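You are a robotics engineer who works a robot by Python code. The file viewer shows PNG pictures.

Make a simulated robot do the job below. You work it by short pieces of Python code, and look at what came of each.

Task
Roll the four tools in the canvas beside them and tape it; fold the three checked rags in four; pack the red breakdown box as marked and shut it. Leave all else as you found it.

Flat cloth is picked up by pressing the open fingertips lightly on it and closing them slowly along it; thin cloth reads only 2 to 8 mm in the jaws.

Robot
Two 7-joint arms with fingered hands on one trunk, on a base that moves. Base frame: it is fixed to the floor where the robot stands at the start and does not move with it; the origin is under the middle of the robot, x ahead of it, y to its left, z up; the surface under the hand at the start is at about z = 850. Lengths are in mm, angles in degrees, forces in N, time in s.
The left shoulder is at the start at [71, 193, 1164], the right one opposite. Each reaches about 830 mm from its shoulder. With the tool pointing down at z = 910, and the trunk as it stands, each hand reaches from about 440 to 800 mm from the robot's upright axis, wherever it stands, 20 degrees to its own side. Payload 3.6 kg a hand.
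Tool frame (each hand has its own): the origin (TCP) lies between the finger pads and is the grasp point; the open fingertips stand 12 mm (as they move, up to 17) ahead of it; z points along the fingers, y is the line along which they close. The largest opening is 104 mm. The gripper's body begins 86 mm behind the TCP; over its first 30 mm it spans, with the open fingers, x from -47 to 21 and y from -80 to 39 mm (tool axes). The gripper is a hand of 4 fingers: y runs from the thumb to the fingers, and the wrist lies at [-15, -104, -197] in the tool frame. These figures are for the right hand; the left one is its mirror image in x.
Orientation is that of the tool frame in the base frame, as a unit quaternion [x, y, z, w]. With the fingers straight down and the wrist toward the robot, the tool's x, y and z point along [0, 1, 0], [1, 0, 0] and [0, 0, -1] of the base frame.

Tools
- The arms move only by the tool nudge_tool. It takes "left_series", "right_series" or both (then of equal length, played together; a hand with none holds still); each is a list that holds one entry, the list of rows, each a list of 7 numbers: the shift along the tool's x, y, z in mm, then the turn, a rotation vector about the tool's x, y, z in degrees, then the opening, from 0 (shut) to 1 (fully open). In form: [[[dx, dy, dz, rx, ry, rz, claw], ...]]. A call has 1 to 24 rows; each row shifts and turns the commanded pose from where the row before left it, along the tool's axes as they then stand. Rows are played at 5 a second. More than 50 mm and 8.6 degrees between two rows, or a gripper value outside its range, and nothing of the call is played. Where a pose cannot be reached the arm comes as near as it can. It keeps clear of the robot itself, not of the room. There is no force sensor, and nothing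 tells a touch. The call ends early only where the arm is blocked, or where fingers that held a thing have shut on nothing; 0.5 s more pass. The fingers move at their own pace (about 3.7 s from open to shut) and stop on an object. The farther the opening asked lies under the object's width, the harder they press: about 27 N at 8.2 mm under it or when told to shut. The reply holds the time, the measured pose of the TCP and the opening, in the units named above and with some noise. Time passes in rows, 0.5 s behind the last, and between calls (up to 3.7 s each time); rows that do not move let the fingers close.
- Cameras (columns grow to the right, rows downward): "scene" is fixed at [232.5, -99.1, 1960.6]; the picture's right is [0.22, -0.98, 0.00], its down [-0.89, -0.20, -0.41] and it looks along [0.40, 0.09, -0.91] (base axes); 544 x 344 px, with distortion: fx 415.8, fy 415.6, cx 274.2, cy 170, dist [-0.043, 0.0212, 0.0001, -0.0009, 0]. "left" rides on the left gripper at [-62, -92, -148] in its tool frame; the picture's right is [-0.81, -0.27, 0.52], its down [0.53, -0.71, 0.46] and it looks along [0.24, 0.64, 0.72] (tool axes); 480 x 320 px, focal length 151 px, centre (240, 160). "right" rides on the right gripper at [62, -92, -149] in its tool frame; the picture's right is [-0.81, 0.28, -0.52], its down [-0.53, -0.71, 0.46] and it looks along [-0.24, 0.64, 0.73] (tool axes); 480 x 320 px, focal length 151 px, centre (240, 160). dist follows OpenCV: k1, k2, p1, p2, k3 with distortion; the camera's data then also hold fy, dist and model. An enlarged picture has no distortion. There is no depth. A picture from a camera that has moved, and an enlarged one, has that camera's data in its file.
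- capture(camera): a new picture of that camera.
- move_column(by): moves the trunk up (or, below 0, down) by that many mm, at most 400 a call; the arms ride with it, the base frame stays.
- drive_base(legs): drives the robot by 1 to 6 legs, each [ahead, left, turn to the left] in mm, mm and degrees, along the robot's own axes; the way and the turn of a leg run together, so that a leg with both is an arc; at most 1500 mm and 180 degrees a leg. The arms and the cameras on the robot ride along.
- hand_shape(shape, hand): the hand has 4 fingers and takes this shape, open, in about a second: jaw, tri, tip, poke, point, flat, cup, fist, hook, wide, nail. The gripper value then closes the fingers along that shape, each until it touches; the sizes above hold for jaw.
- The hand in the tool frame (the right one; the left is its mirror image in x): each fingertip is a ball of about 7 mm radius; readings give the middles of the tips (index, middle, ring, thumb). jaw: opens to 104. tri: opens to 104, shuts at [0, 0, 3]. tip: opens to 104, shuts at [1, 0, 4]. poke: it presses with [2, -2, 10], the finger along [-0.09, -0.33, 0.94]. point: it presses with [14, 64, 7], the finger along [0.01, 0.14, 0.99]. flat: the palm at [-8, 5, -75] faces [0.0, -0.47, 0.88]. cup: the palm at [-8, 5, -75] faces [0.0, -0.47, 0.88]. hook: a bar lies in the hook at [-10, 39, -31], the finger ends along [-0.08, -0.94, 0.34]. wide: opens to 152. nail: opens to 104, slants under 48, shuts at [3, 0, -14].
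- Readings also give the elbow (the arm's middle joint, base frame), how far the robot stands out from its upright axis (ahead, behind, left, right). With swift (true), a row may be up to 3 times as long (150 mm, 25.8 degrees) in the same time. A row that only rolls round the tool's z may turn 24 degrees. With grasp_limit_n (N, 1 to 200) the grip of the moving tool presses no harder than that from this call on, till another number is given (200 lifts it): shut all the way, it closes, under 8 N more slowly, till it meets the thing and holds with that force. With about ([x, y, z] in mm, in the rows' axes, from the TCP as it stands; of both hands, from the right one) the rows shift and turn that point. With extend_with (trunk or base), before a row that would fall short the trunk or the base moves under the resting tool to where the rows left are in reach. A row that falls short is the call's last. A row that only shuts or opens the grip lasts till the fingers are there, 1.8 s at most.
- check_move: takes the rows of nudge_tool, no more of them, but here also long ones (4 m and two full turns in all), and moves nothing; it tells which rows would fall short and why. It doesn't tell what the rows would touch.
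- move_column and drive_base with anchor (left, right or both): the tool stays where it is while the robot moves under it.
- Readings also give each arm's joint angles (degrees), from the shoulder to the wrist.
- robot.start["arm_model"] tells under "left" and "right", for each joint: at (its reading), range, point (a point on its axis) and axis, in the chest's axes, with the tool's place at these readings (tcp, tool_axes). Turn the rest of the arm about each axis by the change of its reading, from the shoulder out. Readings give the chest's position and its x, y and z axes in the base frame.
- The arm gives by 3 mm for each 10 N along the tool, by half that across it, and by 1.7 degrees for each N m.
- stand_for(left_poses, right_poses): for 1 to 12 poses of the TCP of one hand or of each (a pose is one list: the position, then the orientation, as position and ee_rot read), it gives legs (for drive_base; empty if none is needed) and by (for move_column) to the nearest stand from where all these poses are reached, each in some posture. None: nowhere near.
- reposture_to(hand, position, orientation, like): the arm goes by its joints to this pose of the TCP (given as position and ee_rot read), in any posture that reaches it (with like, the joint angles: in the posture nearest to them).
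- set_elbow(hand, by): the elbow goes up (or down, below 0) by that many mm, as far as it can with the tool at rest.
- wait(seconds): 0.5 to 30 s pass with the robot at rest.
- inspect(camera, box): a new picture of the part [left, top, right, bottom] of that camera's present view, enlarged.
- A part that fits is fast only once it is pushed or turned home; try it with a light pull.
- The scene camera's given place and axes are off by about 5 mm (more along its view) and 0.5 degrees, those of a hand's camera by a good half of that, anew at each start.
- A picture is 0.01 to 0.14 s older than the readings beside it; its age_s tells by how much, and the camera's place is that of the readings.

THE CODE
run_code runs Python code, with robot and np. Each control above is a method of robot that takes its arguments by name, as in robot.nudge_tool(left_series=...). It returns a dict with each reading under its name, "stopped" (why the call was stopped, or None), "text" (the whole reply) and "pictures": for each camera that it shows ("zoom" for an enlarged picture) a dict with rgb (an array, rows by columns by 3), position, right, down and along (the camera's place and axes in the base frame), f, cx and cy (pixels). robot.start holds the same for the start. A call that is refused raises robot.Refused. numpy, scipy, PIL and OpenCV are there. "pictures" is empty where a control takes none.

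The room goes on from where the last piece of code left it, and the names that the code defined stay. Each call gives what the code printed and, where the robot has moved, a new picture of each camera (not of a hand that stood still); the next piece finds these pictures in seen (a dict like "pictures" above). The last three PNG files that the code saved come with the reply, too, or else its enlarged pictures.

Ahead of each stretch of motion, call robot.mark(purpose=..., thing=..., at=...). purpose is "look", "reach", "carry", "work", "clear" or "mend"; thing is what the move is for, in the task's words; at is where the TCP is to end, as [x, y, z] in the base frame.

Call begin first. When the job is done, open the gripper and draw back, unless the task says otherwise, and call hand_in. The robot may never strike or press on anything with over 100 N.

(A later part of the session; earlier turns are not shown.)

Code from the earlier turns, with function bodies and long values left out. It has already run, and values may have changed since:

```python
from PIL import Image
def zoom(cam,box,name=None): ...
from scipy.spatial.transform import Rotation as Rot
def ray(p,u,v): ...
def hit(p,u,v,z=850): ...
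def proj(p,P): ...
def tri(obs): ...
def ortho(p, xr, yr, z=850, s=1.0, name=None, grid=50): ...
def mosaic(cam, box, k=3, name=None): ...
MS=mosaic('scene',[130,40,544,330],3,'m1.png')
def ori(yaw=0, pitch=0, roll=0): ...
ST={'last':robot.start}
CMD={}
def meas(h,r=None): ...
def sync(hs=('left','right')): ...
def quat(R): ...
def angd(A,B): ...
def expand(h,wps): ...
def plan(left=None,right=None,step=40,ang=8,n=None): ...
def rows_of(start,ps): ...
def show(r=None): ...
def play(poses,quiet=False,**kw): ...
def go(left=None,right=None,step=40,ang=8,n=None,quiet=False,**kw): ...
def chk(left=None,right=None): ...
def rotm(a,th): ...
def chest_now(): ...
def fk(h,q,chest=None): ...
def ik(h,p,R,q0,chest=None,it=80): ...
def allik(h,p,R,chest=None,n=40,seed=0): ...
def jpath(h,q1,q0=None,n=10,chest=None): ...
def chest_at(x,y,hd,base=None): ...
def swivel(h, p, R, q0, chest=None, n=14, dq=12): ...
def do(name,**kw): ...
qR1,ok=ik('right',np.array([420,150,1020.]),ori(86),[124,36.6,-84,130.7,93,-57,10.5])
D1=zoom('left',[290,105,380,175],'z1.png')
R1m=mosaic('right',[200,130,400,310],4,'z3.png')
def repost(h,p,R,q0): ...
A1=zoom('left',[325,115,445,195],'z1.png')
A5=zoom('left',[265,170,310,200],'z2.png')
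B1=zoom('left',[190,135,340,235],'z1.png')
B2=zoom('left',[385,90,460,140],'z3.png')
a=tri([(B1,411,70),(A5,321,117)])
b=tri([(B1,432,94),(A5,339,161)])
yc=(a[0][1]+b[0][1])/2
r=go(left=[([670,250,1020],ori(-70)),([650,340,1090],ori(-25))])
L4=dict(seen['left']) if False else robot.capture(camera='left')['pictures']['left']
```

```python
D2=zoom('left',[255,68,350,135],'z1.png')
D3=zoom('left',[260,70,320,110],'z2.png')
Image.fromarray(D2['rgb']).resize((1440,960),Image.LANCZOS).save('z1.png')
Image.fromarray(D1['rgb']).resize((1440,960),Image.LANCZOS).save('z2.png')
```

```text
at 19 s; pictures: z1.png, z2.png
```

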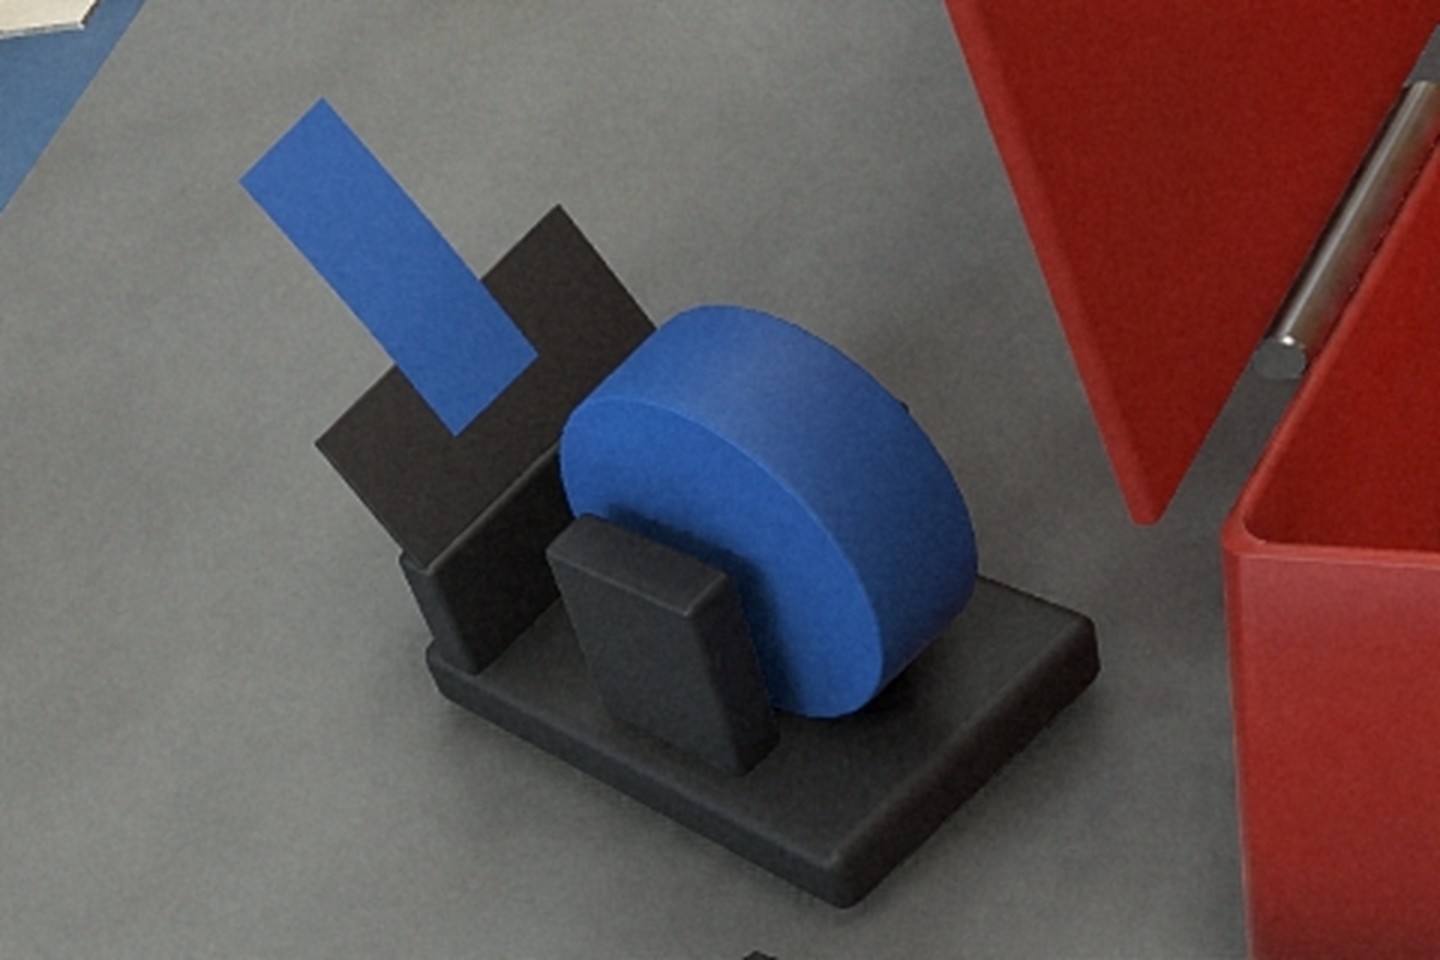

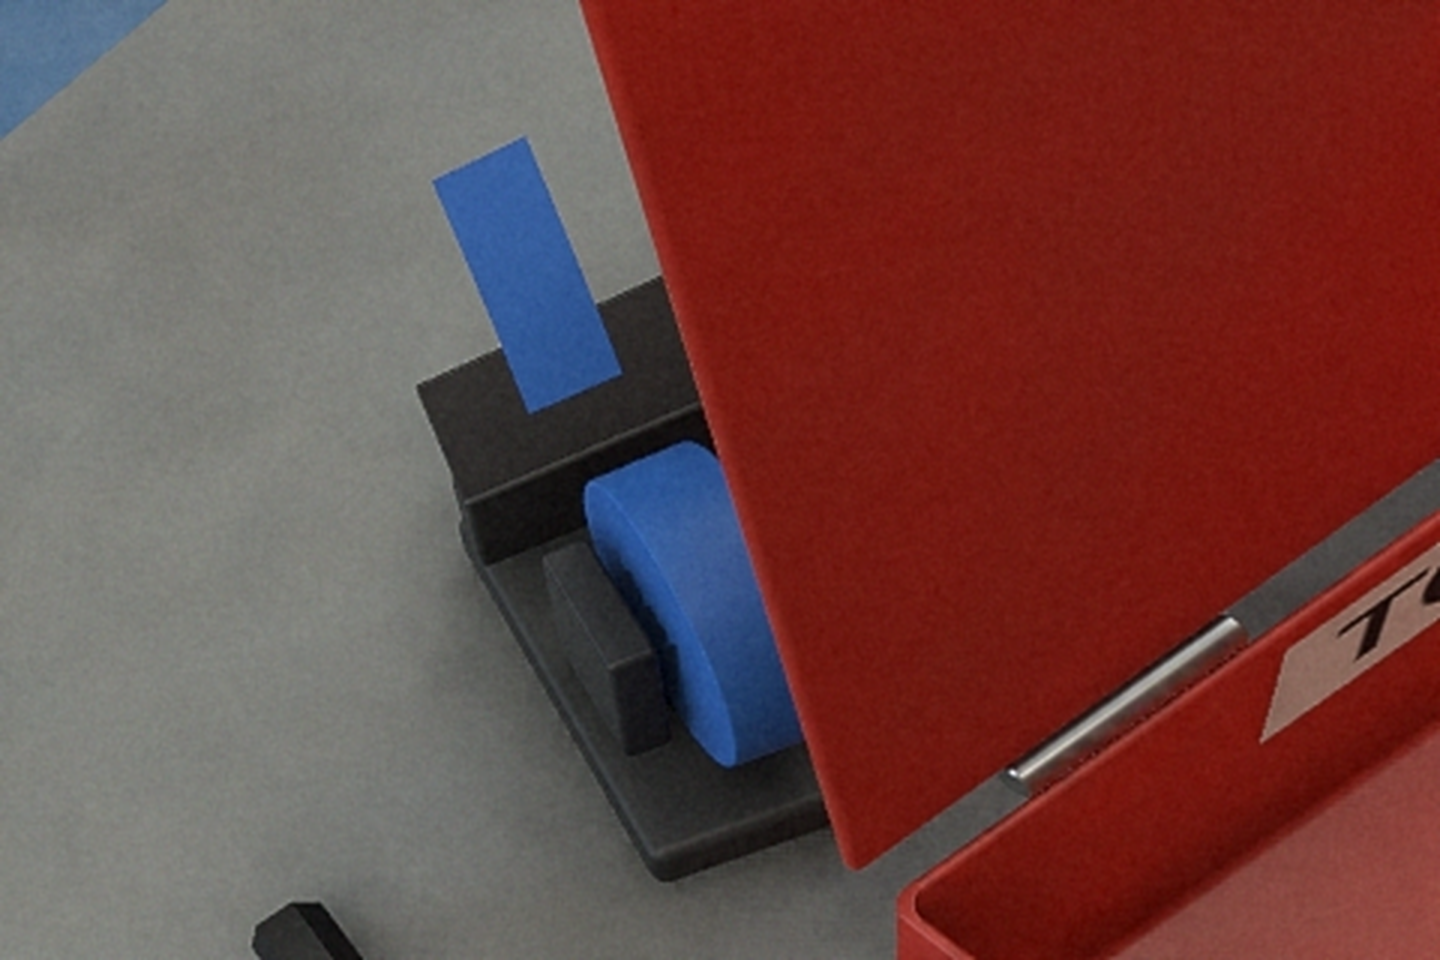

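```python
T={}
for nm,(a,b) in {'tipL':((240,181),(433,181)),'tipR':((323,98),(526,136)),'footL':((455,435),(529,413)),'footR':((538,354),(621,373)),'plateL':((315,443),(416,386)),'baseBL':((838,868),(660,852))}.items():
    T[nm],e=tri([(D2,(a[0]+.5)/3-.5,(a[1]+.5)/3-.5),(D1,(b[0]+.5)/3-.5,(b[1]+.5)/3-.5)]);print(nm,T[nm],e)
d=(T['tipL']+T['tipR']-T['footL']-T['footR'])/2;print(d,np.linalg.norm(d),np.linalg.norm(T['tipL']-T['tipR']),np.degrees(np.arctan2(d[1],d[0])),np.degrees(np.arcsin(d[2]/np.linalg.norm(d))))
for nm,(u,v) in {'bFL':(428,655),'bBL':(838,868),'bBR':(1092,618)}.items(): print(nm,hit(D2,u/3,v/3,T['baseBL'][2]))
```

```text
tipL [898.   59.3 975.2] [0.5698766722210945, 0.5698766722213054]
tipR [894.   35.8 974.9] [0.6521802368725911, 0.6521802368723274]
footL [855.4  67.8 921.5] [0.6400247017277388, 0.6400247017277803]
footR [851.   44.5 921.6] [0.6320450050961696, 0.6320450050961942]
plateL [872.6  87.5 935.9] [0.6089922613605575, 0.6089922613604712]
baseBL [752.7 106.  865.7] [0.01494871945945362, 0.014948719459174673]
[42.8 -8.6 53.5] 69.07793082700981 23.8464332549081 -11.312787114927161 50.791753963977925
bFL [872.6  84.5 865.7]
bBL [752.4 106.1 865.7]
bBR [741.8  38.7 865.7]
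at 19 s; pictures: none, as the robot has not moved
```

```python
robot.mark(purpose='reach',thing='small ring spanner (tool)',at=[404,198,850])
r=robot.hand_shape(shape='nail',hand='right');ST['last']=r;CMD['right'][2]=1.0
print(r['right_fingertips'],r['right_gripper_width'])
try:
    r=repost('right',[425,120,1080],ori(85),qR1)
except robot.Refused as e: print(e)
```

```text
[[0.5, 57.8, 2.4], [-9.3, -3.0, -43.7], [-25.2, -8.4, -51.9], [0.2, -59.7, 1.6]] 97.6
aim [129.8  40.  -78.2 127.5 105.4 -62.7   5.5] True
left [ 650.4  339.6 1090. ] err [ 0.4 -0.4  0. ] 0.1 w 17.0 q [101.9, 51.1, -42.5, 97.3, 74.0, -89.1, 11.8] elb [360.0, 526.0, 1125.0]
right [ 425.   119.7 1079.6] err [ 0.  -0.3 -0.4] 0.1 w 97.6 q [127.1, 39.5, -75.4, 127.5, 104.1, -64.8, 6.0] elb [406.0, -266.0, 1210.0]
t 24.5 base [80.3, 105.6, -0.3] chest [134.0, 103.3, 1173.8] stopped None
at 25 s; pictures: scene, right
```

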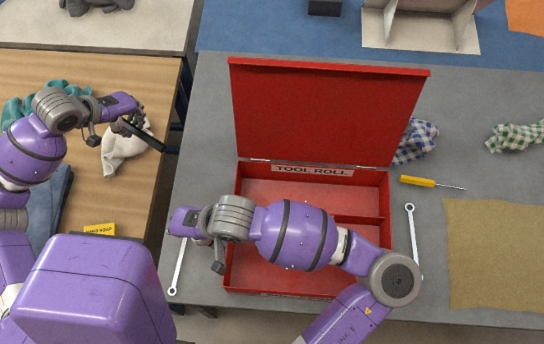

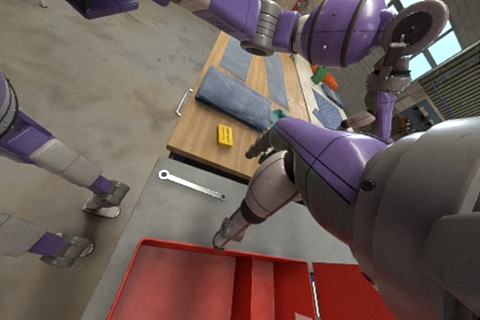

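```python
R2=dict(seen['right']);C1=zoom('right',[145,155,240,215],'z1.png')
chk(right=[([408,185,980],ori(92)),([404,197.5,900],ori(94)),([404,197.5,845],)])
r=go(right=[([408,185,985],ori(92),0.5),([404,197.5,895],ori(94),0.24)])
print(r['right_fingertips'])
```

```text
every row is in reach
right fingertips at the last pose, as now bent (base frame): [[400.0, 255.0, 843.0], [413.0, 194.0, 892.0], [429.0, 192.0, 900.0], [408.0, 138.0, 843.0]]
left [ 650.4  339.7 1090.1] err [ 0.4 -0.3  0.1] 0.1 w 16.4 q [101.9, 51.1, -42.4, 97.3, 74.0, -89.1, 11.8] elb [361.0, 526.0, 1125.0]
right [403.2 197.9 894.3] err [-0.8  0.4 -0.7] 0.3 w 30.4 q [107.7, 24.6, -93.9, 123.0, 73.6, -51.8, 6.3] elb [442.0, -193.0, 1107.0]
t 29.0 base [80.3, 105.6, -0.3] chest [134.1, 103.4, 1173.5] stopped None
[[1.3, 19.8, -14.3], [-8.4, -4.6, -47.3], [-24.7, -6.7, -55.2], [2.2, -23.5, -16.6]]
at 29 s; pictures: scene, right, z1.png
```

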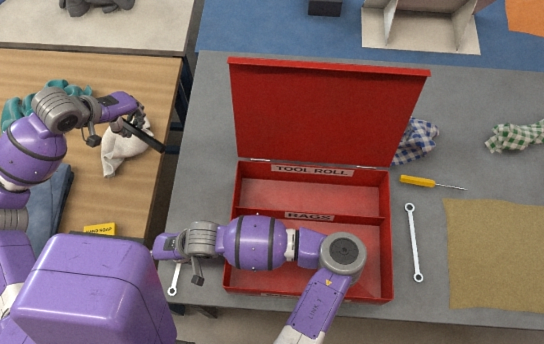

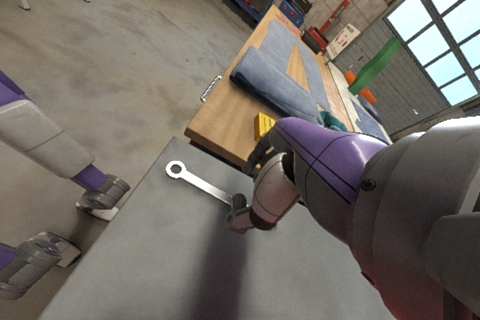

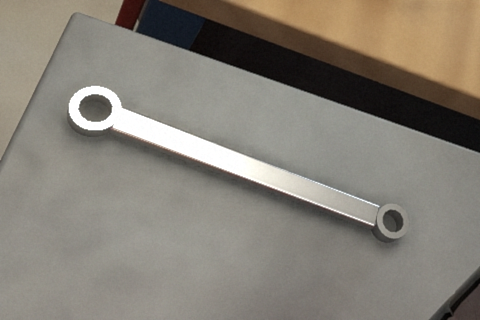

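```python
C2=zoom('right',[160,150,280,240],'z1.png')
print(proj(C2,[328.5,192.3,858]),proj(C2,[404,197.5,856]))
print(hit(C1,94,108,858),hit(C1,392,219,858))
```

```text
[80.7 68.3] [257.3 170.2]
[329.  192.9 858. ] [487.6 204.9 858. ]
at 29 s; pictures: z1.png
```

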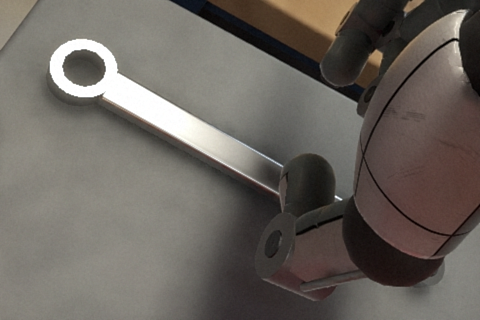

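```python
r=go(right=[([406.5,199.5,860],None,0.17),([406.5,199.5,846],),([406.5,199.5,841.5],)],step=[20,8,4])
print(r['right_fingertips'])
C3=zoom('right',[200,160,290,220],'z1.png')
```

```text
left [ 650.4  339.7 1090. ] err [ 0.4 -0.3  0. ] 0.1 w 16.4 q [102.1, 51.1, -42.4, 97.3, 74.0, -89.2, 11.8] elb [361.0, 526.0, 1124.0]
right [406.7 199.3 842.7] err [ 0.2 -0.2  1.2] 0.3 w 17.8 q [102.9, 24.0, -98.5, 118.9, 67.8, -47.5, 4.2] elb [436.0, -190.0, 1079.0]
t 30.6 base [80.3, 105.6, -0.3] chest [134.2, 103.3, 1172.8] stopped None
[[3.0, 15.1, -14.1], [-8.4, -4.6, -47.3], [-24.7, -6.7, -55.2], [2.2, -16.6, -15.3]]
at 31 s; pictures: scene, right, z1.png
```

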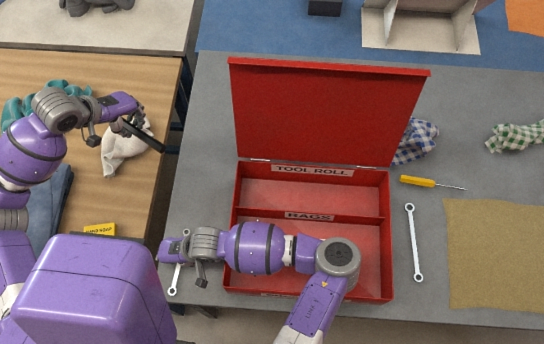

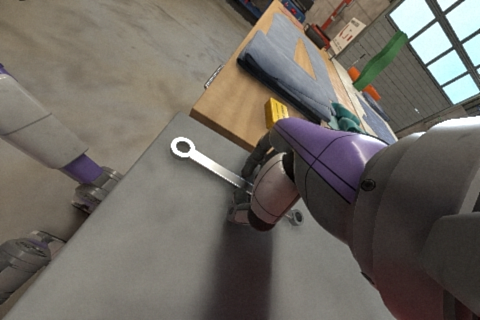

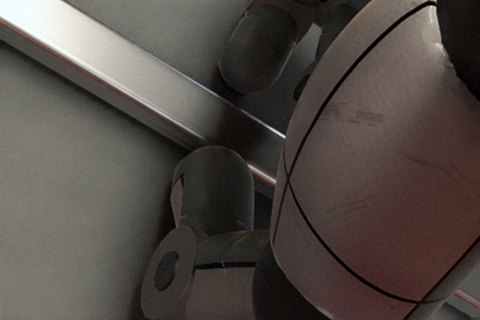

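```python
r=go(right=[(None,None,0.0)],grasp_limit_n=7)
print(r['right_fingertips'])
robot.mark(purpose='carry',thing='small ring spanner (tool)',at=[420,150,1050])
r=go(right=[([406.5,199.5,874],)],step=8)
print(r['right_fingertips'])
C3=zoom('right',[150,130,330,250],'z1.png')
```

```text
left [ 650.4  339.9 1090. ] err [ 0.4 -0.1  0. ] 0.1 w 16.4 q [102.1, 51.1, -42.4, 97.3, 74.0, -89.2, 11.8] elb [361.0, 526.0, 1124.0]
right [406.8 199.9 842.9] err [0.3 0.4 1.4] 0.3 w 9.4 q [102.8, 24.0, -98.4, 118.9, 67.8, -47.4, 4.2] elb [436.0, -190.0, 1079.0]
t 31.9 base [80.3, 105.6, -0.3] chest [134.3, 103.5, 1172.8] stopped None
[[4.1, 10.8, -13.6], [-8.6, -3.4, -53.6], [-24.9, -7.5, -60.9], [3.5, -13.1, -16.2]]
left [ 650.5  339.8 1089.9] err [ 0.5 -0.2 -0.1] 0.1 w 16.4 q [102.1, 51.1, -42.4, 97.3, 74.0, -89.2, 11.8] elb [361.0, 526.0, 1124.0]
right [406.5 199.5 873.9] err [ 0.   0.  -0.1] 0.3 w 8.4 q [105.9, 24.2, -95.7, 121.2, 71.4, -50.1, 5.3] elb [440.0, -191.0, 1096.0]
t 33.4 base [80.3, 105.6, -0.3] chest [134.4, 103.4, 1172.7] stopped None
[[4.3, 9.5, -13.9], [-8.9, -1.7, -59.1], [-24.6, -5.0, -66.5], [3.5, -13.1, -16.2]]
at 33 s; pictures: scene, right, z1.png
```

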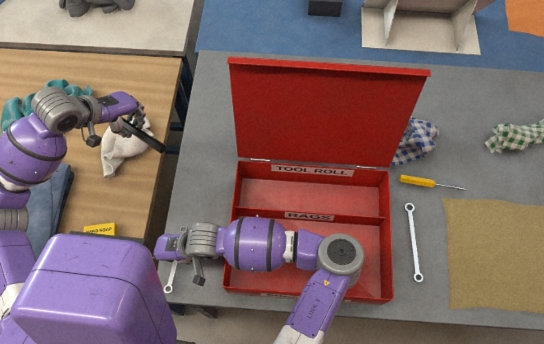

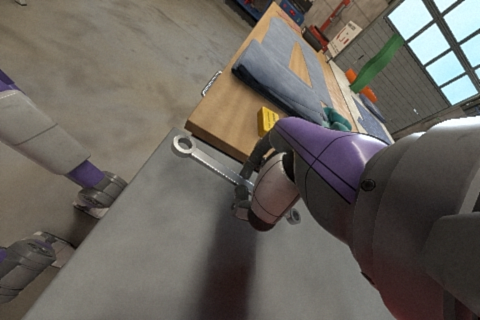

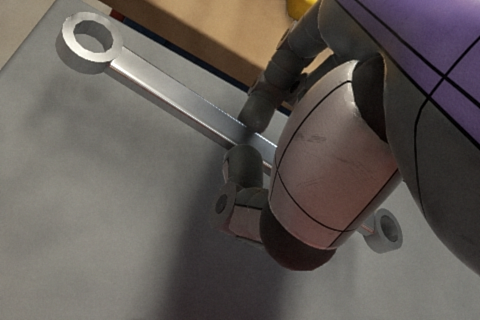

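```python
C4=zoom('right',[215,160,275,205],'z1.png')
p=zoom('scene',[150,245,210,300],'z2.png')
```

```text
at 33 s; pictures: z1.png, z2.png
```

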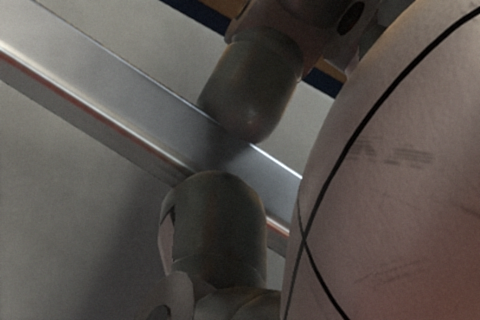

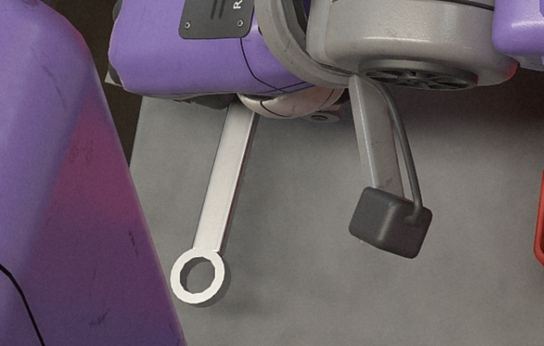

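```python
r=go(right=[([408,198,930],),([415,190,1010],ori(90))],step=[14,22])
print(r['right_fingertips'])
C4=zoom('right',[150,130,330,250],'z1.png')
```

```text
left [ 650.6  339.8 1089.9] err [ 0.6 -0.2 -0.1] 0.1 w 16.2 q [102.0, 51.1, -42.4, 97.3, 74.0, -89.2, 11.8] elb [361.0, 526.0, 1124.0]
right [ 415.3  190.  1009.7] err [ 0.3  0.  -0.3] 0.3 w 8.0 q [121.0, 26.3, -83.6, 124.4, 90.2, -58.4, 9.7] elb [444.0, -202.0, 1180.0]
t 35.8 base [80.3, 105.6, -0.3] chest [134.3, 103.4, 1173.2] stopped None
[[3.9, 10.6, -12.7], [-8.9, -1.7, -59.1], [-24.6, -5.0, -66.5], [2.9, -13.3, -14.8]]
at 36 s; pictures: scene, right, z1.png
```

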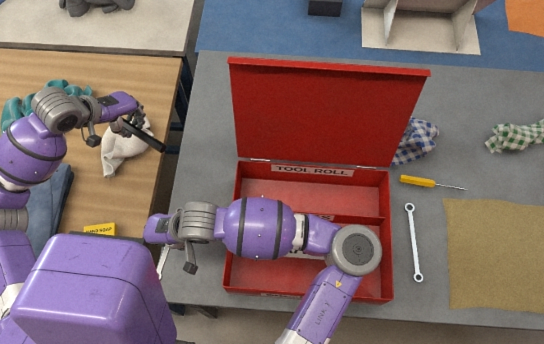

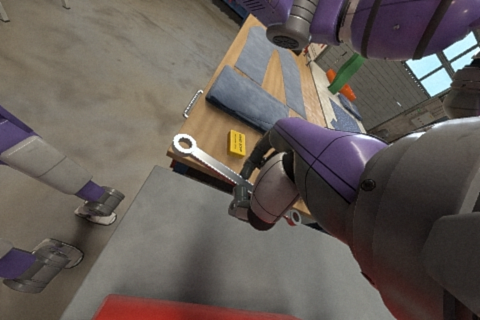

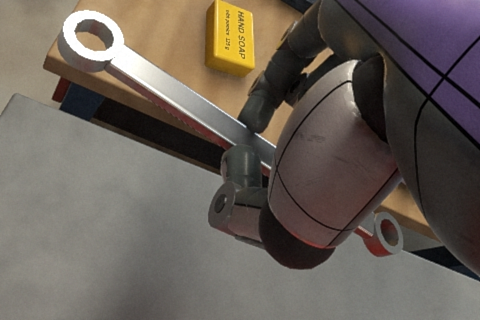

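```python
TH=8.6
Rt=Rot.from_euler('z',TH,degrees=True).as_matrix()
def T(u,v,z=0): return Rt@np.array([u,v,z],float)
def U(p): return Rt.T@np.array(p,float)
def ot(yaw=0,pitch=0,roll=0): return ori(yaw+TH,pitch,roll)
def leg_to(u,v,hd=0):
    bx,by,bh=ST['last']['robot x, y, heading']
    d=Rot.from_euler('z',-bh,degrees=True).as_matrix()@(T(u,v)-np.array([bx,by,0]))
    th=np.radians(hd+TH-bh)
    if abs(th)>1e-4:
        V=np.array([[np.sin(th),-(1-np.cos(th))],[1-np.cos(th),np.sin(th)]])/th; a=np.linalg.solve(V,d[:2])
    else: a=d[:2]
    return [float(a[0]),float(a[1]),float(np.degrees(th))]
def drive(u,v,hd=0,**kw):
    l=leg_to(u,v,hd);print('leg',np.array(l))
    c={h:CMD[h][2] for h in CMD}
    r=do('drive_base',legs=[l],**kw); b=r['robot x, y, heading'];print('base uv',U([b[0],b[1],0]),b[2]-TH);return r
for nm,(u,v) in {'TL':(941,476),'BL':(968,812)}.items(): print(nm,U(hit(MS,u,v,851)))
for u,v in ((204,535),(404,585),(389,340)): print(U(hit(R1m,u,v,851)))
chk(left=[([555,290,1050],ori(0))],right=[([470,120,1035],ori(65)),([540,-30,1040],ori(12))])
r=go(left=[([610,320,1070],ori(-14)),([555,290,1050],ori(0))],right=[([470,120,1035],ori(65)),([540,-30,1040],ori(12))],step=25,ang=6)
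```

```text
TL [ 663.7 -582.7  851. ]
BL [ 359.4 -576.8  851. ]
[ 360.7 -573.9  851. ]
[ 355.9 -878.1  851. ]
[ 661.  -885.9  851. ]
every row is in reach
left fingertips at the last pose, as now bent (base frame): [[570.0, 285.0, 1046.0], [570.0, 302.0, 1047.0], [569.0, 318.0, 1050.0], [538.0, 290.0, 1047.0]]
right fingertips at the last pose, as now bent (base frame): [[550.0, -24.0, 1053.0], [540.0, -39.0, 1099.0], [541.0, -55.0, 1106.0], [527.0, -30.0, 1055.0]]
left [ 555.1  290.  1050.4] err [0.1 0.  0.4] 0.2 w 16.2 q [96.0, 53.9, -45.1, 129.3, 60.8, -102.4, 58.8] elb [345.0, 536.0, 1107.0]
right [ 540.3  -30.3 1040.4] err [ 0.3 -0.3  0.4] 0.2 w 8.0 q [128.5, 57.3, -85.3, 131.8, 69.5, -79.4, 64.9] elb [341.0, -336.0, 1200.0]
t 39.1 base [80.3, 105.6, -0.3] chest [134.1, 103.4, 1173.7] stopped None
at 39 s; pictures: scene, right, left
```

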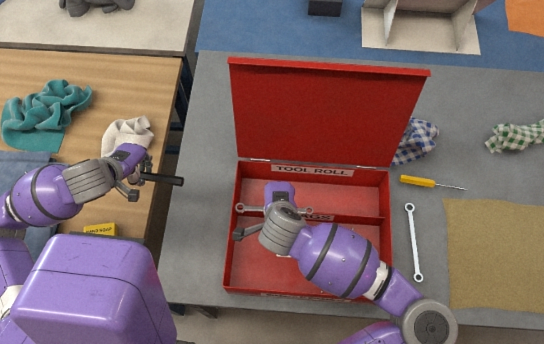

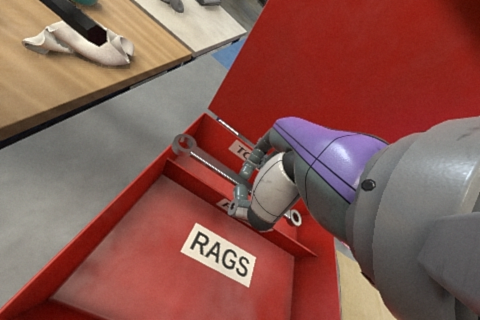

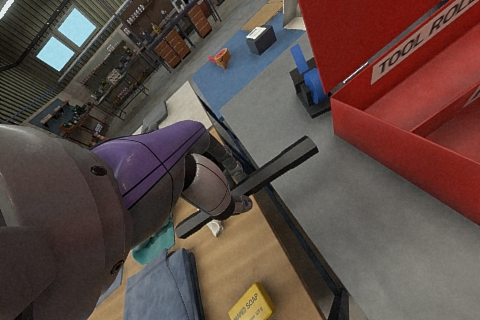

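```python
robot.mark(purpose='carry',thing='tools to the canvas',at=T(551,-731,865).tolist())
r=drive(0,-660)
```

```text
leg [ -36.6 -758.3    8.9]
left [ 543.4 -409.7 1050. ] err [0. 0. 0.] 0.0 w 16.2 q [96.0, 53.8, -45.1, 129.2, 60.8, -102.4, 58.8] elb [299.0, -198.0, 1106.1]
right [ 576.1 -728.  1040.2] err [0. 0. 0.] 0.0 w 8.0 q [128.5, 57.2, -85.3, 131.8, 69.5, -79.4, 64.8] elb [425.0, -1060.0, 1200.0]
t 46.1 base [102.5, -667.3, 8.4] chest [154.7, -657.0, 1173.7] stopped None
base uv [   1.6 -675.1    0. ] -0.1999999999999993
at 46 s; pictures: scene, right, left
```

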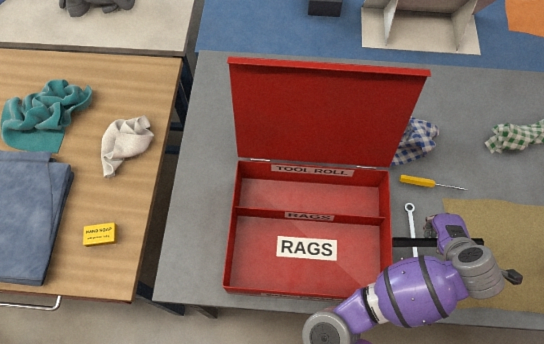

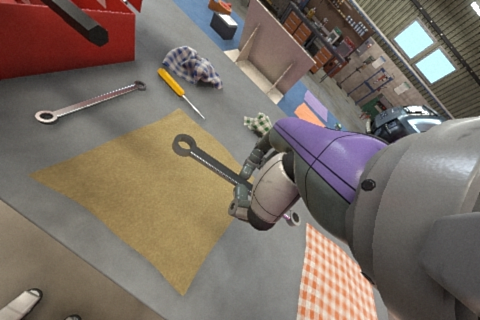

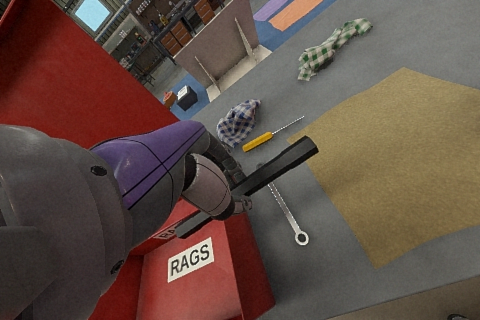

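```python
def tcam(p):
    q=dict(p)
    for k in('position','right','down','along'): q[k]=Rt.T@np.array(p[k],float)
    return q
def ortT(p,ur,vr,z=851,s=1.5,name=None,grid=50): return ortho(tcam(p),ur,vr,z,s,name,grid)
def hitT(p,u,v,z=851): return U(hit(p,u,v,z))
def view(cam,ur,vr,z=851,s=2,name=None,grid=50,k=None,ret=False):
    # sharp top view of a table patch from one camera
    p=robot.capture(camera=cam)['pictures'][cam]
    G=np.array([T(u,v,z) for u in np.linspace(*ur,9) for v in np.linspace(*vr,9)])
    uv=proj(p,G);uv=uv[~np.isnan(uv[:,0])]
    H,W=p['rgb'].shape[:2]
    uv=uv[(uv[:,0]>-40)&(uv[:,0]<W+40)&(uv[:,1]>-40)&(uv[:,1]<H+40)]
    l,t=np.maximum(uv.min(0)-4,0);r,b=np.minimum(uv.max(0)+4,[W,H])
    if k is None: k=float(np.clip(1100/max(r-l,(b-t)*1.3),2,6))
    m=mosaic(cam,[int(l),int(t),int(r),int(b)],k)
    im=ortT(m,ur,vr,z,s,name,grid)
    return m
V1=view('left',(320,1150),(-1150,-350),s=1.4,name='o1.png')
V2=view('right',(320,1150),(-1500,-350),s=1.2,name='o2.png')
```

```text
at 46 s; pictures: o1.png, o2.png
```

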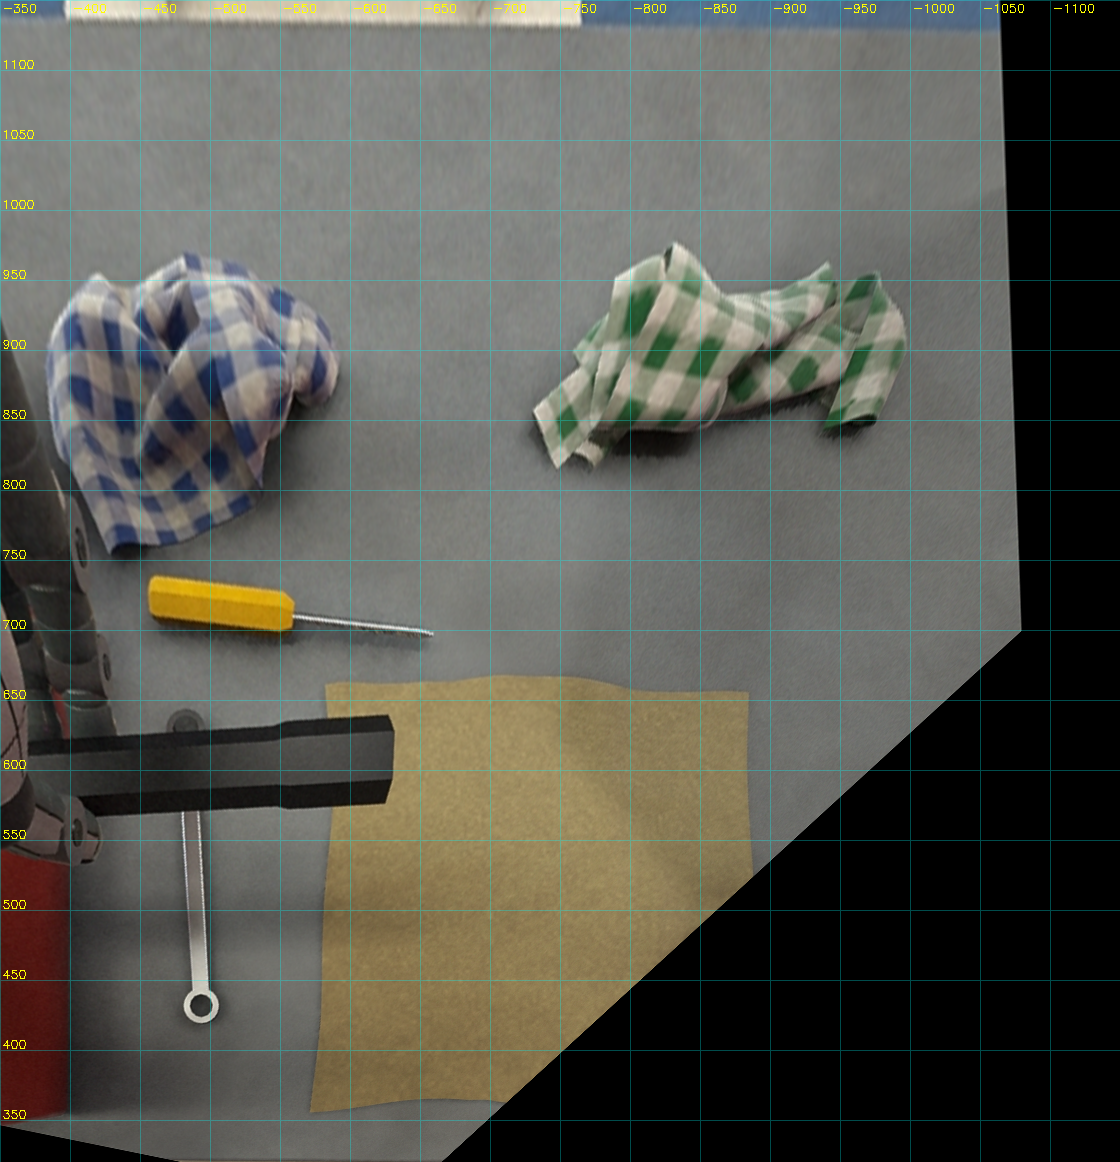

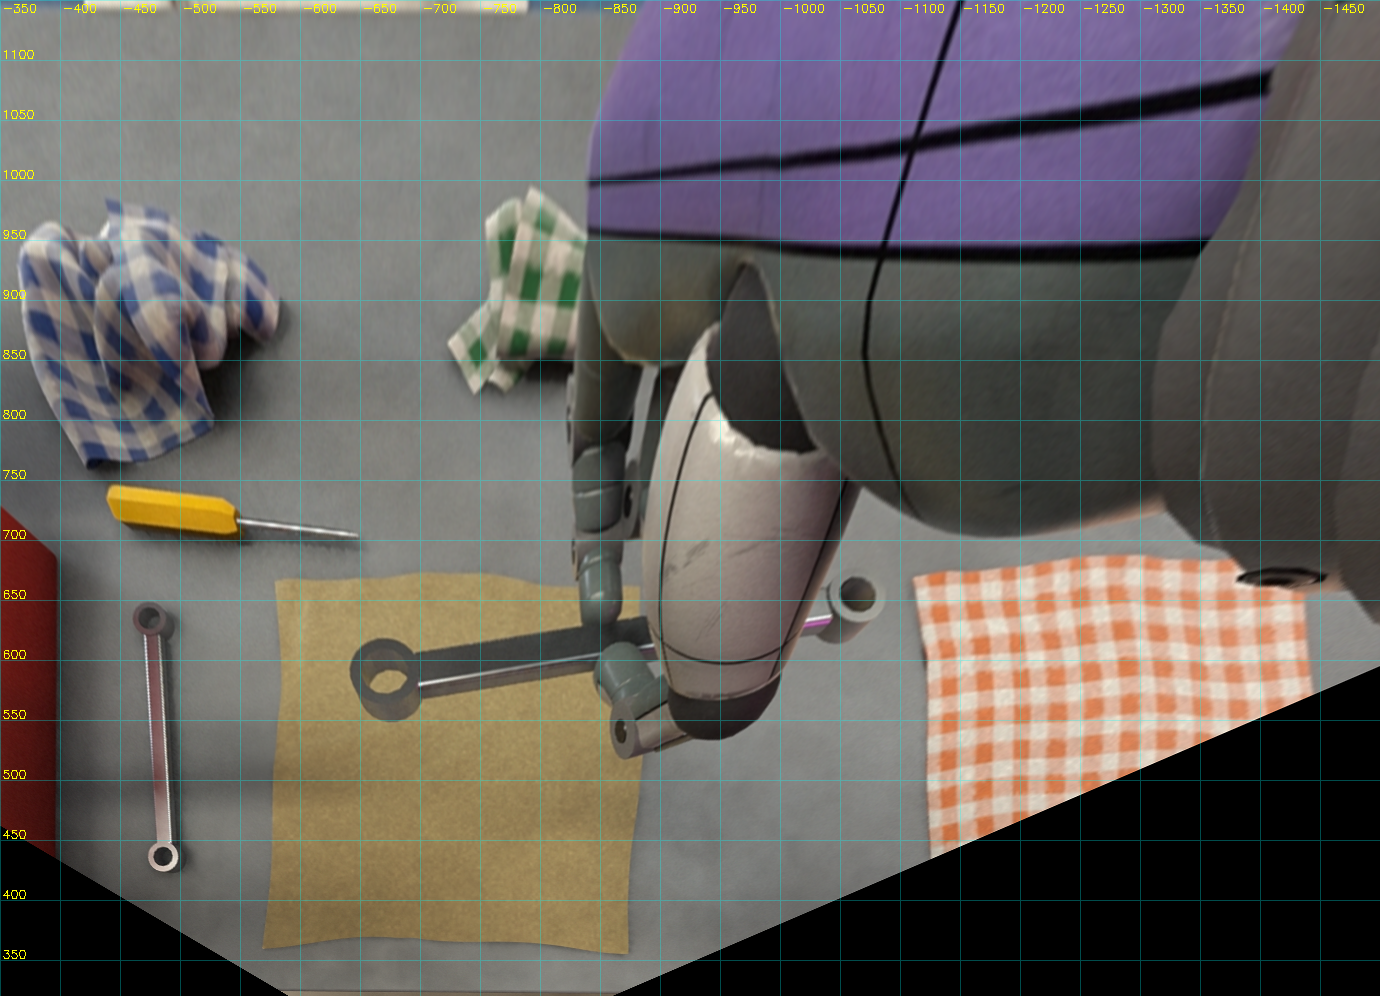

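```python
def sdbox(p,lo,hi):
    d=np.maximum(np.array(lo)-p,p-np.array(hi));return np.linalg.norm(np.maximum(d,0),axis=-1)+np.minimum(d.max(-1),0)
LID={'open':True}
def sdlid(p):
    a=np.array([688,970.]);b=np.array([762,1298.]);q=p[...,[0,2]]
    t=np.clip(((q-a)@(b-a))/((b-a)@(b-a)),0,1);d=np.linalg.norm(q-a-t[...,None]*(b-a),axis=-1)
    d=np.minimum(d,np.linalg.norm(q-np.array([740,1302]),axis=-1))
    dv=np.maximum(np.maximum(p[...,1]-0,-402-p[...,1]),0);return np.hypot(d,dv)
def spheres(h,q,chest=None):
    p,R,P,A=fk(h,q,chest);m=1 if h=='right' else -1
    S=[];N=[]
    for t in(.5,1): S.append((*(P[1]+(P[3]-P[1])*t),52));N.append('elbow')
    for t in(.25,.5,.7): S.append((*(P[3]+(P[5]-P[3])*t),58));N.append('forearm')
    S.append((*P[5],45));N.append('wrist')
    for c,r,n in (([-15,-68,-148],44,'flange'),([62,-92,-149],20,'cam'),([25,-80,-150],14,'cam'),([-13,-45,-105],37,'palm'),([-13,-5,-90],37,'palm'),([-13,15,-65],33,'palm')):
        S.append((*(p+R@(np.array(c)*[m,1,1])),r));N.append(n)
    return np.array(S),N
def sim(poses,chest=None,verbose=True,q0=None):
    res={}
    for h in poses:
        q=np.array(ST['last'][h+'_joint angles'] if q0 is None else q0[h],float);res[h]=[]
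        worst={};fail=None
        for i,(p,R,c) in enumerate(poses[h]):
            q,ok=ik(h,p,R,q,chest)
            if not ok and fail is None: fail=i
            S,N=spheres(h,q,chest);res[h].append((q,S));X=S[:,:3]@Rt
            for nm,d in (('box',sdbox(X,[358,-400,850],[684,0,972])),('lid',sdlid(X) if LID['open'] else X[:,0]*0+999),('table',sdbox(X,[327,-1490,810],[1140,195,850]))):
                d=d-S[:,3];k=d.argmin()
                if nm not in worst or d[k]<worst[nm][0]: worst[nm]=(round(float(d[k])),N[k],i)
        if verbose: print(h,'rows',len(poses[h]),'fail',fail,worst,'q',q,'elb',U(fk(h,q,chest)[2][3]))
    if len(poses)==1:
        o='left' if 'right' in poses else 'right';q=np.array(ST['last'][o+'_joint angles']);res[o]=[(q,spheres(o,q,chest)[0])]*len(next(iter(poses.values())))
    dm=[(np.linalg.norm(a[1][:,None,:3]-b[1][None,:,:3],axis=-1)-a[1][:,None,3]-b[1][None,:,3]).min() for a,b in zip(res['left'],res['right'])]
    if verbose: print('arm-arm',round(min(dm)),int(np.argmin(dm)))
    return res
def show(r=None):
    r=r or ST['last']
    for h in('left','right'):
        p,R=meas(h,r)
        print(h,'uv',U(p),'err',U(p-CMD[h][0]),'%.1f'%angd(R,CMD[h][1]),'w',r[h+'_gripper_width'],'q',np.round(r[h+'_joint angles']).astype(int),'elb',U(r[h+'_elbow']))
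    b=r['robot x, y, heading']
    print('t',r['clock'],'base',U([b[0],b[1],0])[:2],round(b[2]-TH,1),'chest',U(r['chest position']),'stopped',r['stopped'])
P1=plan(left=[(T(500,-600,1000),ot(0)),(T(551,-736,905),ot(0))],right=[(T(490,-920,1030),ot(2)),(T(510,-980,1000),ot(0))],step=30)
_=sim(P1)
```

```text
left rows 11 fail None {'box': (27, 'elbow', 8), 'lid': (204, 'palm', 0), 'table': (87, 'palm', 10)} q [ 93.7  10.3 -71.6  94.9  30.  -94.2  71.5] elb [ 359.6 -451.6 1042. ]
right rows 11 fail None {'box': (420, 'cam', 0), 'lid': (460, 'palm', 0), 'table': (182, 'palm', 10)} q [123.   76.9 -88.7 118.1  68.  -67.3  45.6] elb [  170.7 -1162.7  1172.5]
arm-arm 118 10
at 46 s; pictures: none, as the robot has not moved
```

```python
robot.mark(purpose='carry',thing='box spanner (tool)',at=T(551,-736,866).tolist())
r=play(P1)
V=view('left',(480,690),(-900,-560),z=851,s=3,name='o1.png')
```

```text
left uv [ 550.6 -736.   905.5] err [-0.4 -0.   0.5] 0.2 w 16.2 q [ 95  11 -73  95  32 -93  73] elb [ 362.1 -448.2 1049. ]
right uv [ 509.8 -980.   999.7] err [-0.2 -0.  -0.3] 0.2 w 8.0 q [120  77 -86 118  68 -68  45] elb [  170.1 -1162.5  1169. ]
t 48.7 base [   1.6 -675. ] -0.2 chest [  54.8 -672.3 1172.9] stopped None
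at 49 s; pictures: scene, right, left, o1.png
```

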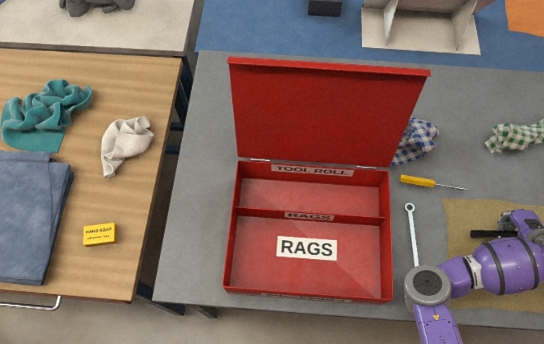

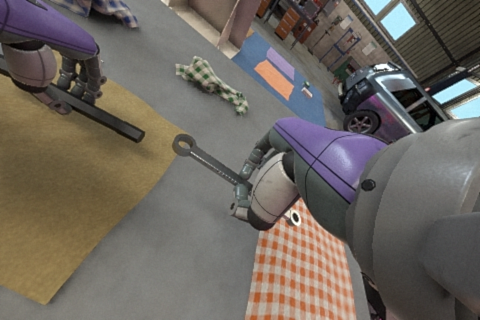

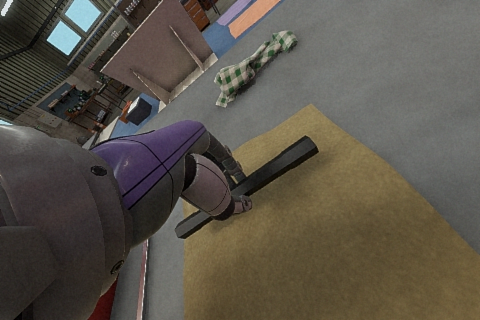

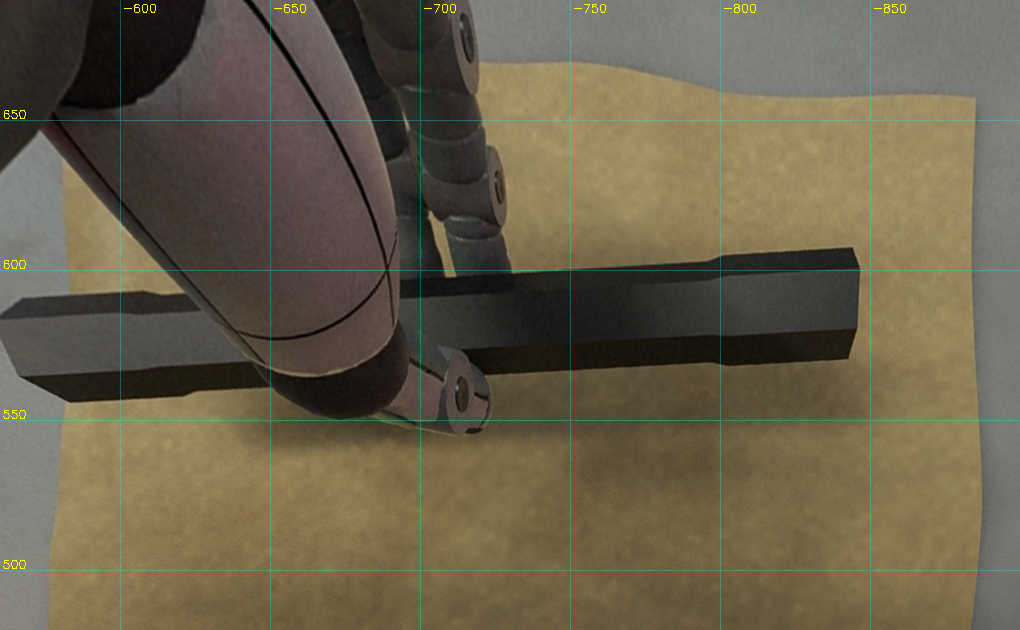

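```python
r=go(left=[(T(551,-736,875),ot(-3.5)),(T(551,-736,865.5),),(None,None,0.36)],step=[16,6,50],n=[1,1,3])
Zs=zoom('scene',[390,165,480,200],'z1.png')
robot.mark(purpose='reach',thing='screwdriver (tool)',at=T(716,-535,863).tolist())
P1=plan(left=[(T(551,-736,900),None,0.38),(T(640,-640,945),ot(-6),0.45),(T(712,-540,915),ot(-8.4),0.45)],step=32)
_=sim(P1)
```

```text
left uv [ 550.6 -735.9  865.9] err [-0.4  0.1  0.4] 0.2 w 38.0 q [ 93  12 -77  94  30 -87  72] elb [ 354.9 -442.  1034. ]
right uv [ 509.7 -979.6  999.9] err [-0.3  0.4 -0.1] 0.1 w 8.0 q [120  77 -86 118  68 -68  45] elb [  170.1 -1162.5  1169. ]
t 51.1 base [   1.6 -675. ] -0.2 chest [  54.7 -672.1 1172.9] stopped None
left rows 11 fail None {'box': (29, 'elbow', 0), 'lid': (84, 'flange', 10), 'table': (65, 'palm', 0)} q [101.1  24.8 -65.7  63.3  51.6 -63.9  28.2] elb [ 357.  -373.1 1086.7]
arm-arm 124 1
at 51 s; pictures: scene, left, z1.png
```

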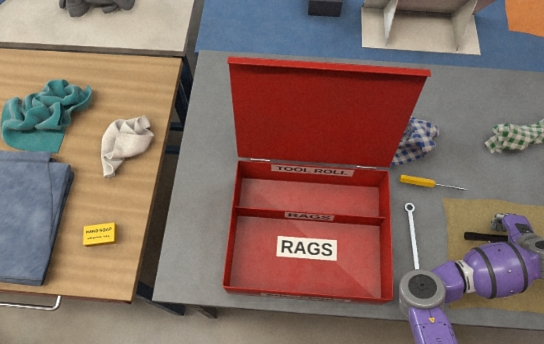

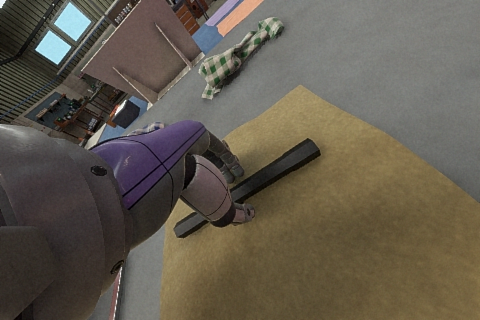

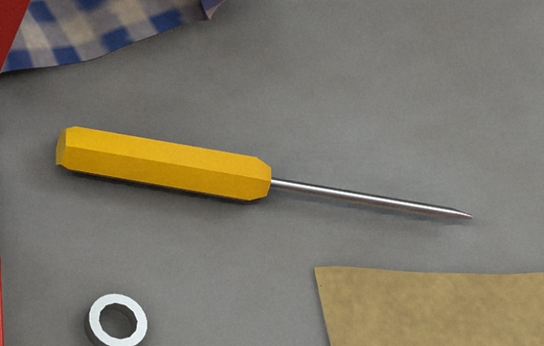

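```python
r=play(P1)
print(hitT(Zs,60,148,860),hitT(Zs,271,183,860),hitT(Zs,472,216,860))
V=view('left',(660,790),(-680,-430),z=860,s=4,name='o1.png',grid=20)
```

```text
left uv [ 711.6 -539.7  915.2] err [-0.4  0.3  0.2] 0.0 w 47.2 q [100  24 -64  63  50 -65  28] elb [ 356.  -374.4 1083. ]
right uv [ 509.8 -979.7 1000. ] err [-0.2  0.3  0. ] 0.3 w 8.0 q [120  77 -86 118  68 -68  46] elb [  170.1 -1162.5  1169. ]
t 53.8 base [   1.6 -674.9] -0.2 chest [  54.6 -672.1 1173.7] stopped None
[ 713.6 -461.2  860. ] [ 702.5 -561.9  860. ] [ 692.2 -656.8  860. ]
at 54 s; pictures: scene, left, o1.png
```

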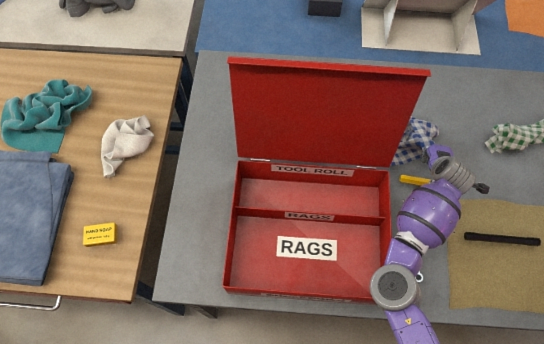

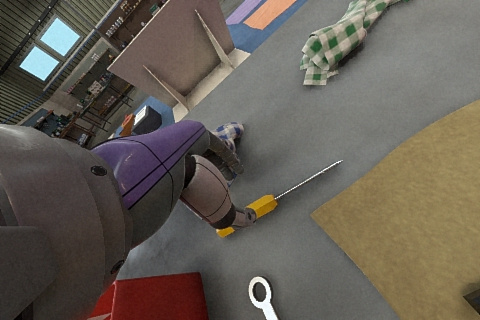

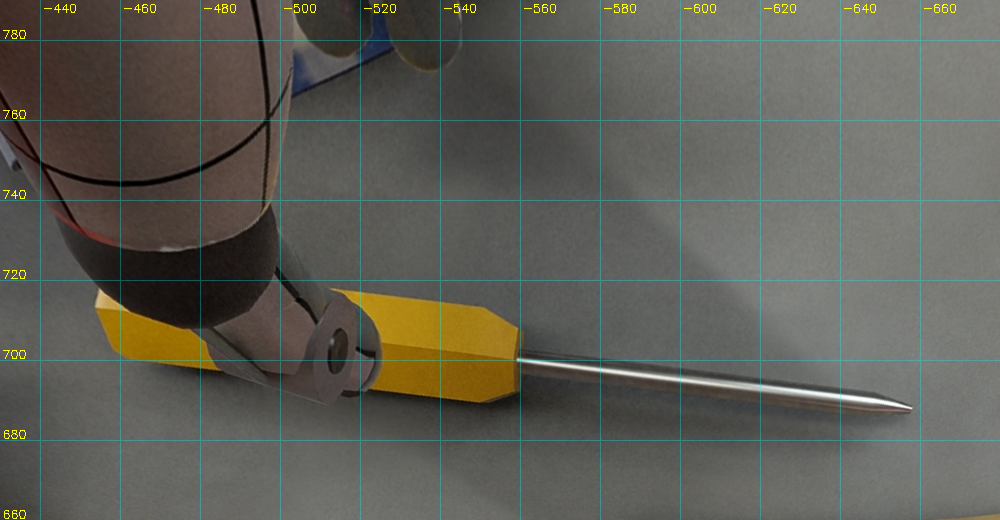

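```python
r=go(left=[(T(703.5,-534,885),ot(-7),0.42),(T(703.5,-534,863.5),None,0.42),(None,None,0.0)],n=[1,2,1],grasp_limit_n=15)
print(r['left_fingertips'])
robot.mark(purpose='carry',thing='screwdriver (tool)',at=T(510,-708,866).tolist())
P1=plan(left=[(T(703,-535,895),),(T(610,-625,935),ot(-4)),(T(510,-707,905),ot(0))],step=[16,32,32])
_=sim(P1)
```

```text
left uv [ 703.5 -533.9  863.1] err [-0.   0.1 -0.4] 0.3 w 19.3 q [ 96  26 -66  64  48 -59  31] elb [ 346.9 -368.  1061. ]
right uv [ 509.8 -979.7  999.9] err [-0.2  0.3 -0.1] 0.1 w 8.0 q [120  77 -86 118  68 -68  46] elb [  170.1 -1162.5  1169. ]
t 56.7 base [   1.6 -675. ] -0.2 chest [  54.6 -672.1 1173.7] stopped None
[[-5.7, 14.1, 4.1], [11.4, 14.6, 2.7], [28.3, 12.9, 1.1], [-0.3, -18.9, 3.6]]
left rows 12 fail None {'box': (18, 'elbow', 11), 'lid': (81, 'palm', 0), 'table': (61, 'palm', 0)} q [ 93.   17.2 -73.8 108.1  31.6 -98.5  77. ] elb [ 352.6 -414.3 1040.1]
arm-arm 136 11
at 57 s; pictures: scene, left
```

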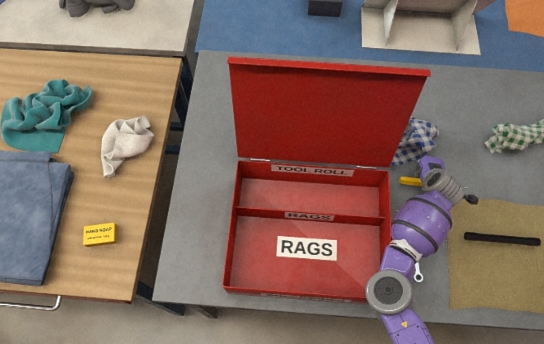

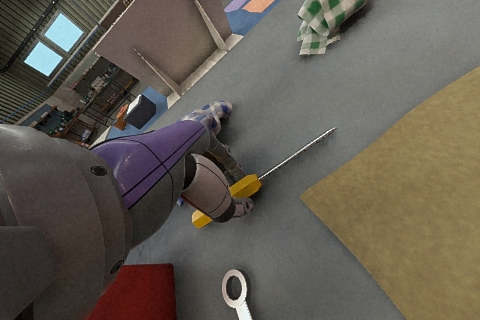

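```python
def elbow(h,by):
    r=robot.set_elbow(hand=h,by=by);ST['last']=r;show(r);return r
r=elbow('left',55)
P1=plan(left=[(T(703,-535,895),),(T(610,-625,935),ot(-4)),(T(510,-707,905),ot(0))],step=[16,32,32])
_=sim(P1)
r=play(P1)
V=view('left',(470,600),(-860,-600),z=863,s=4,name='o1.png',grid=20)
Zs=zoom('scene',[440,205,544,275],'z1.png')
```

```text
left uv [ 703.4 -534.1  863.2] err [-0.1 -0.1 -0.3] 0.3 w 18.3 q [109  28 -92  64  62 -49  40] elb [ 357.3 -359.5 1113. ]
right uv [ 509.9 -979.6 1000.1] err [-0.1  0.4  0.1] 0.3 w 8.0 q [120  77 -86 118  68 -68  45] elb [  171.1 -1162.7  1169. ]
t 57.8 base [   1.6 -675. ] -0.2 chest [  54.7 -672.1 1173.1] stopped None
left rows 12 fail None {'box': (73, 'forearm', 0), 'lid': (81, 'palm', 0), 'table': (61, 'palm', 0)} q [113.   19.  -95.3 108.1  45.6 -85.8  92.9] elb [ 375.3 -405.6 1131.4]
arm-arm 136 11
left uv [ 508.8 -707.3  905.7] err [-1.2 -0.3  0.7] 0.2 w 17.6 q [113  19 -96 108  46 -86  93] elb [ 375.6 -405.7 1133. ]
right uv [ 509.7 -979.8 1000. ] err [-0.3  0.2  0. ] 0.3 w 8.0 q [120  77 -86 118  68 -68  45] elb [  171.1 -1162.7  1169. ]
t 60.6 base [   1.6 -675. ] -0.2 chest [  54.6 -672.3 1173.3] stopped None
at 61 s; pictures: scene, left, o1.png, z1.png
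```

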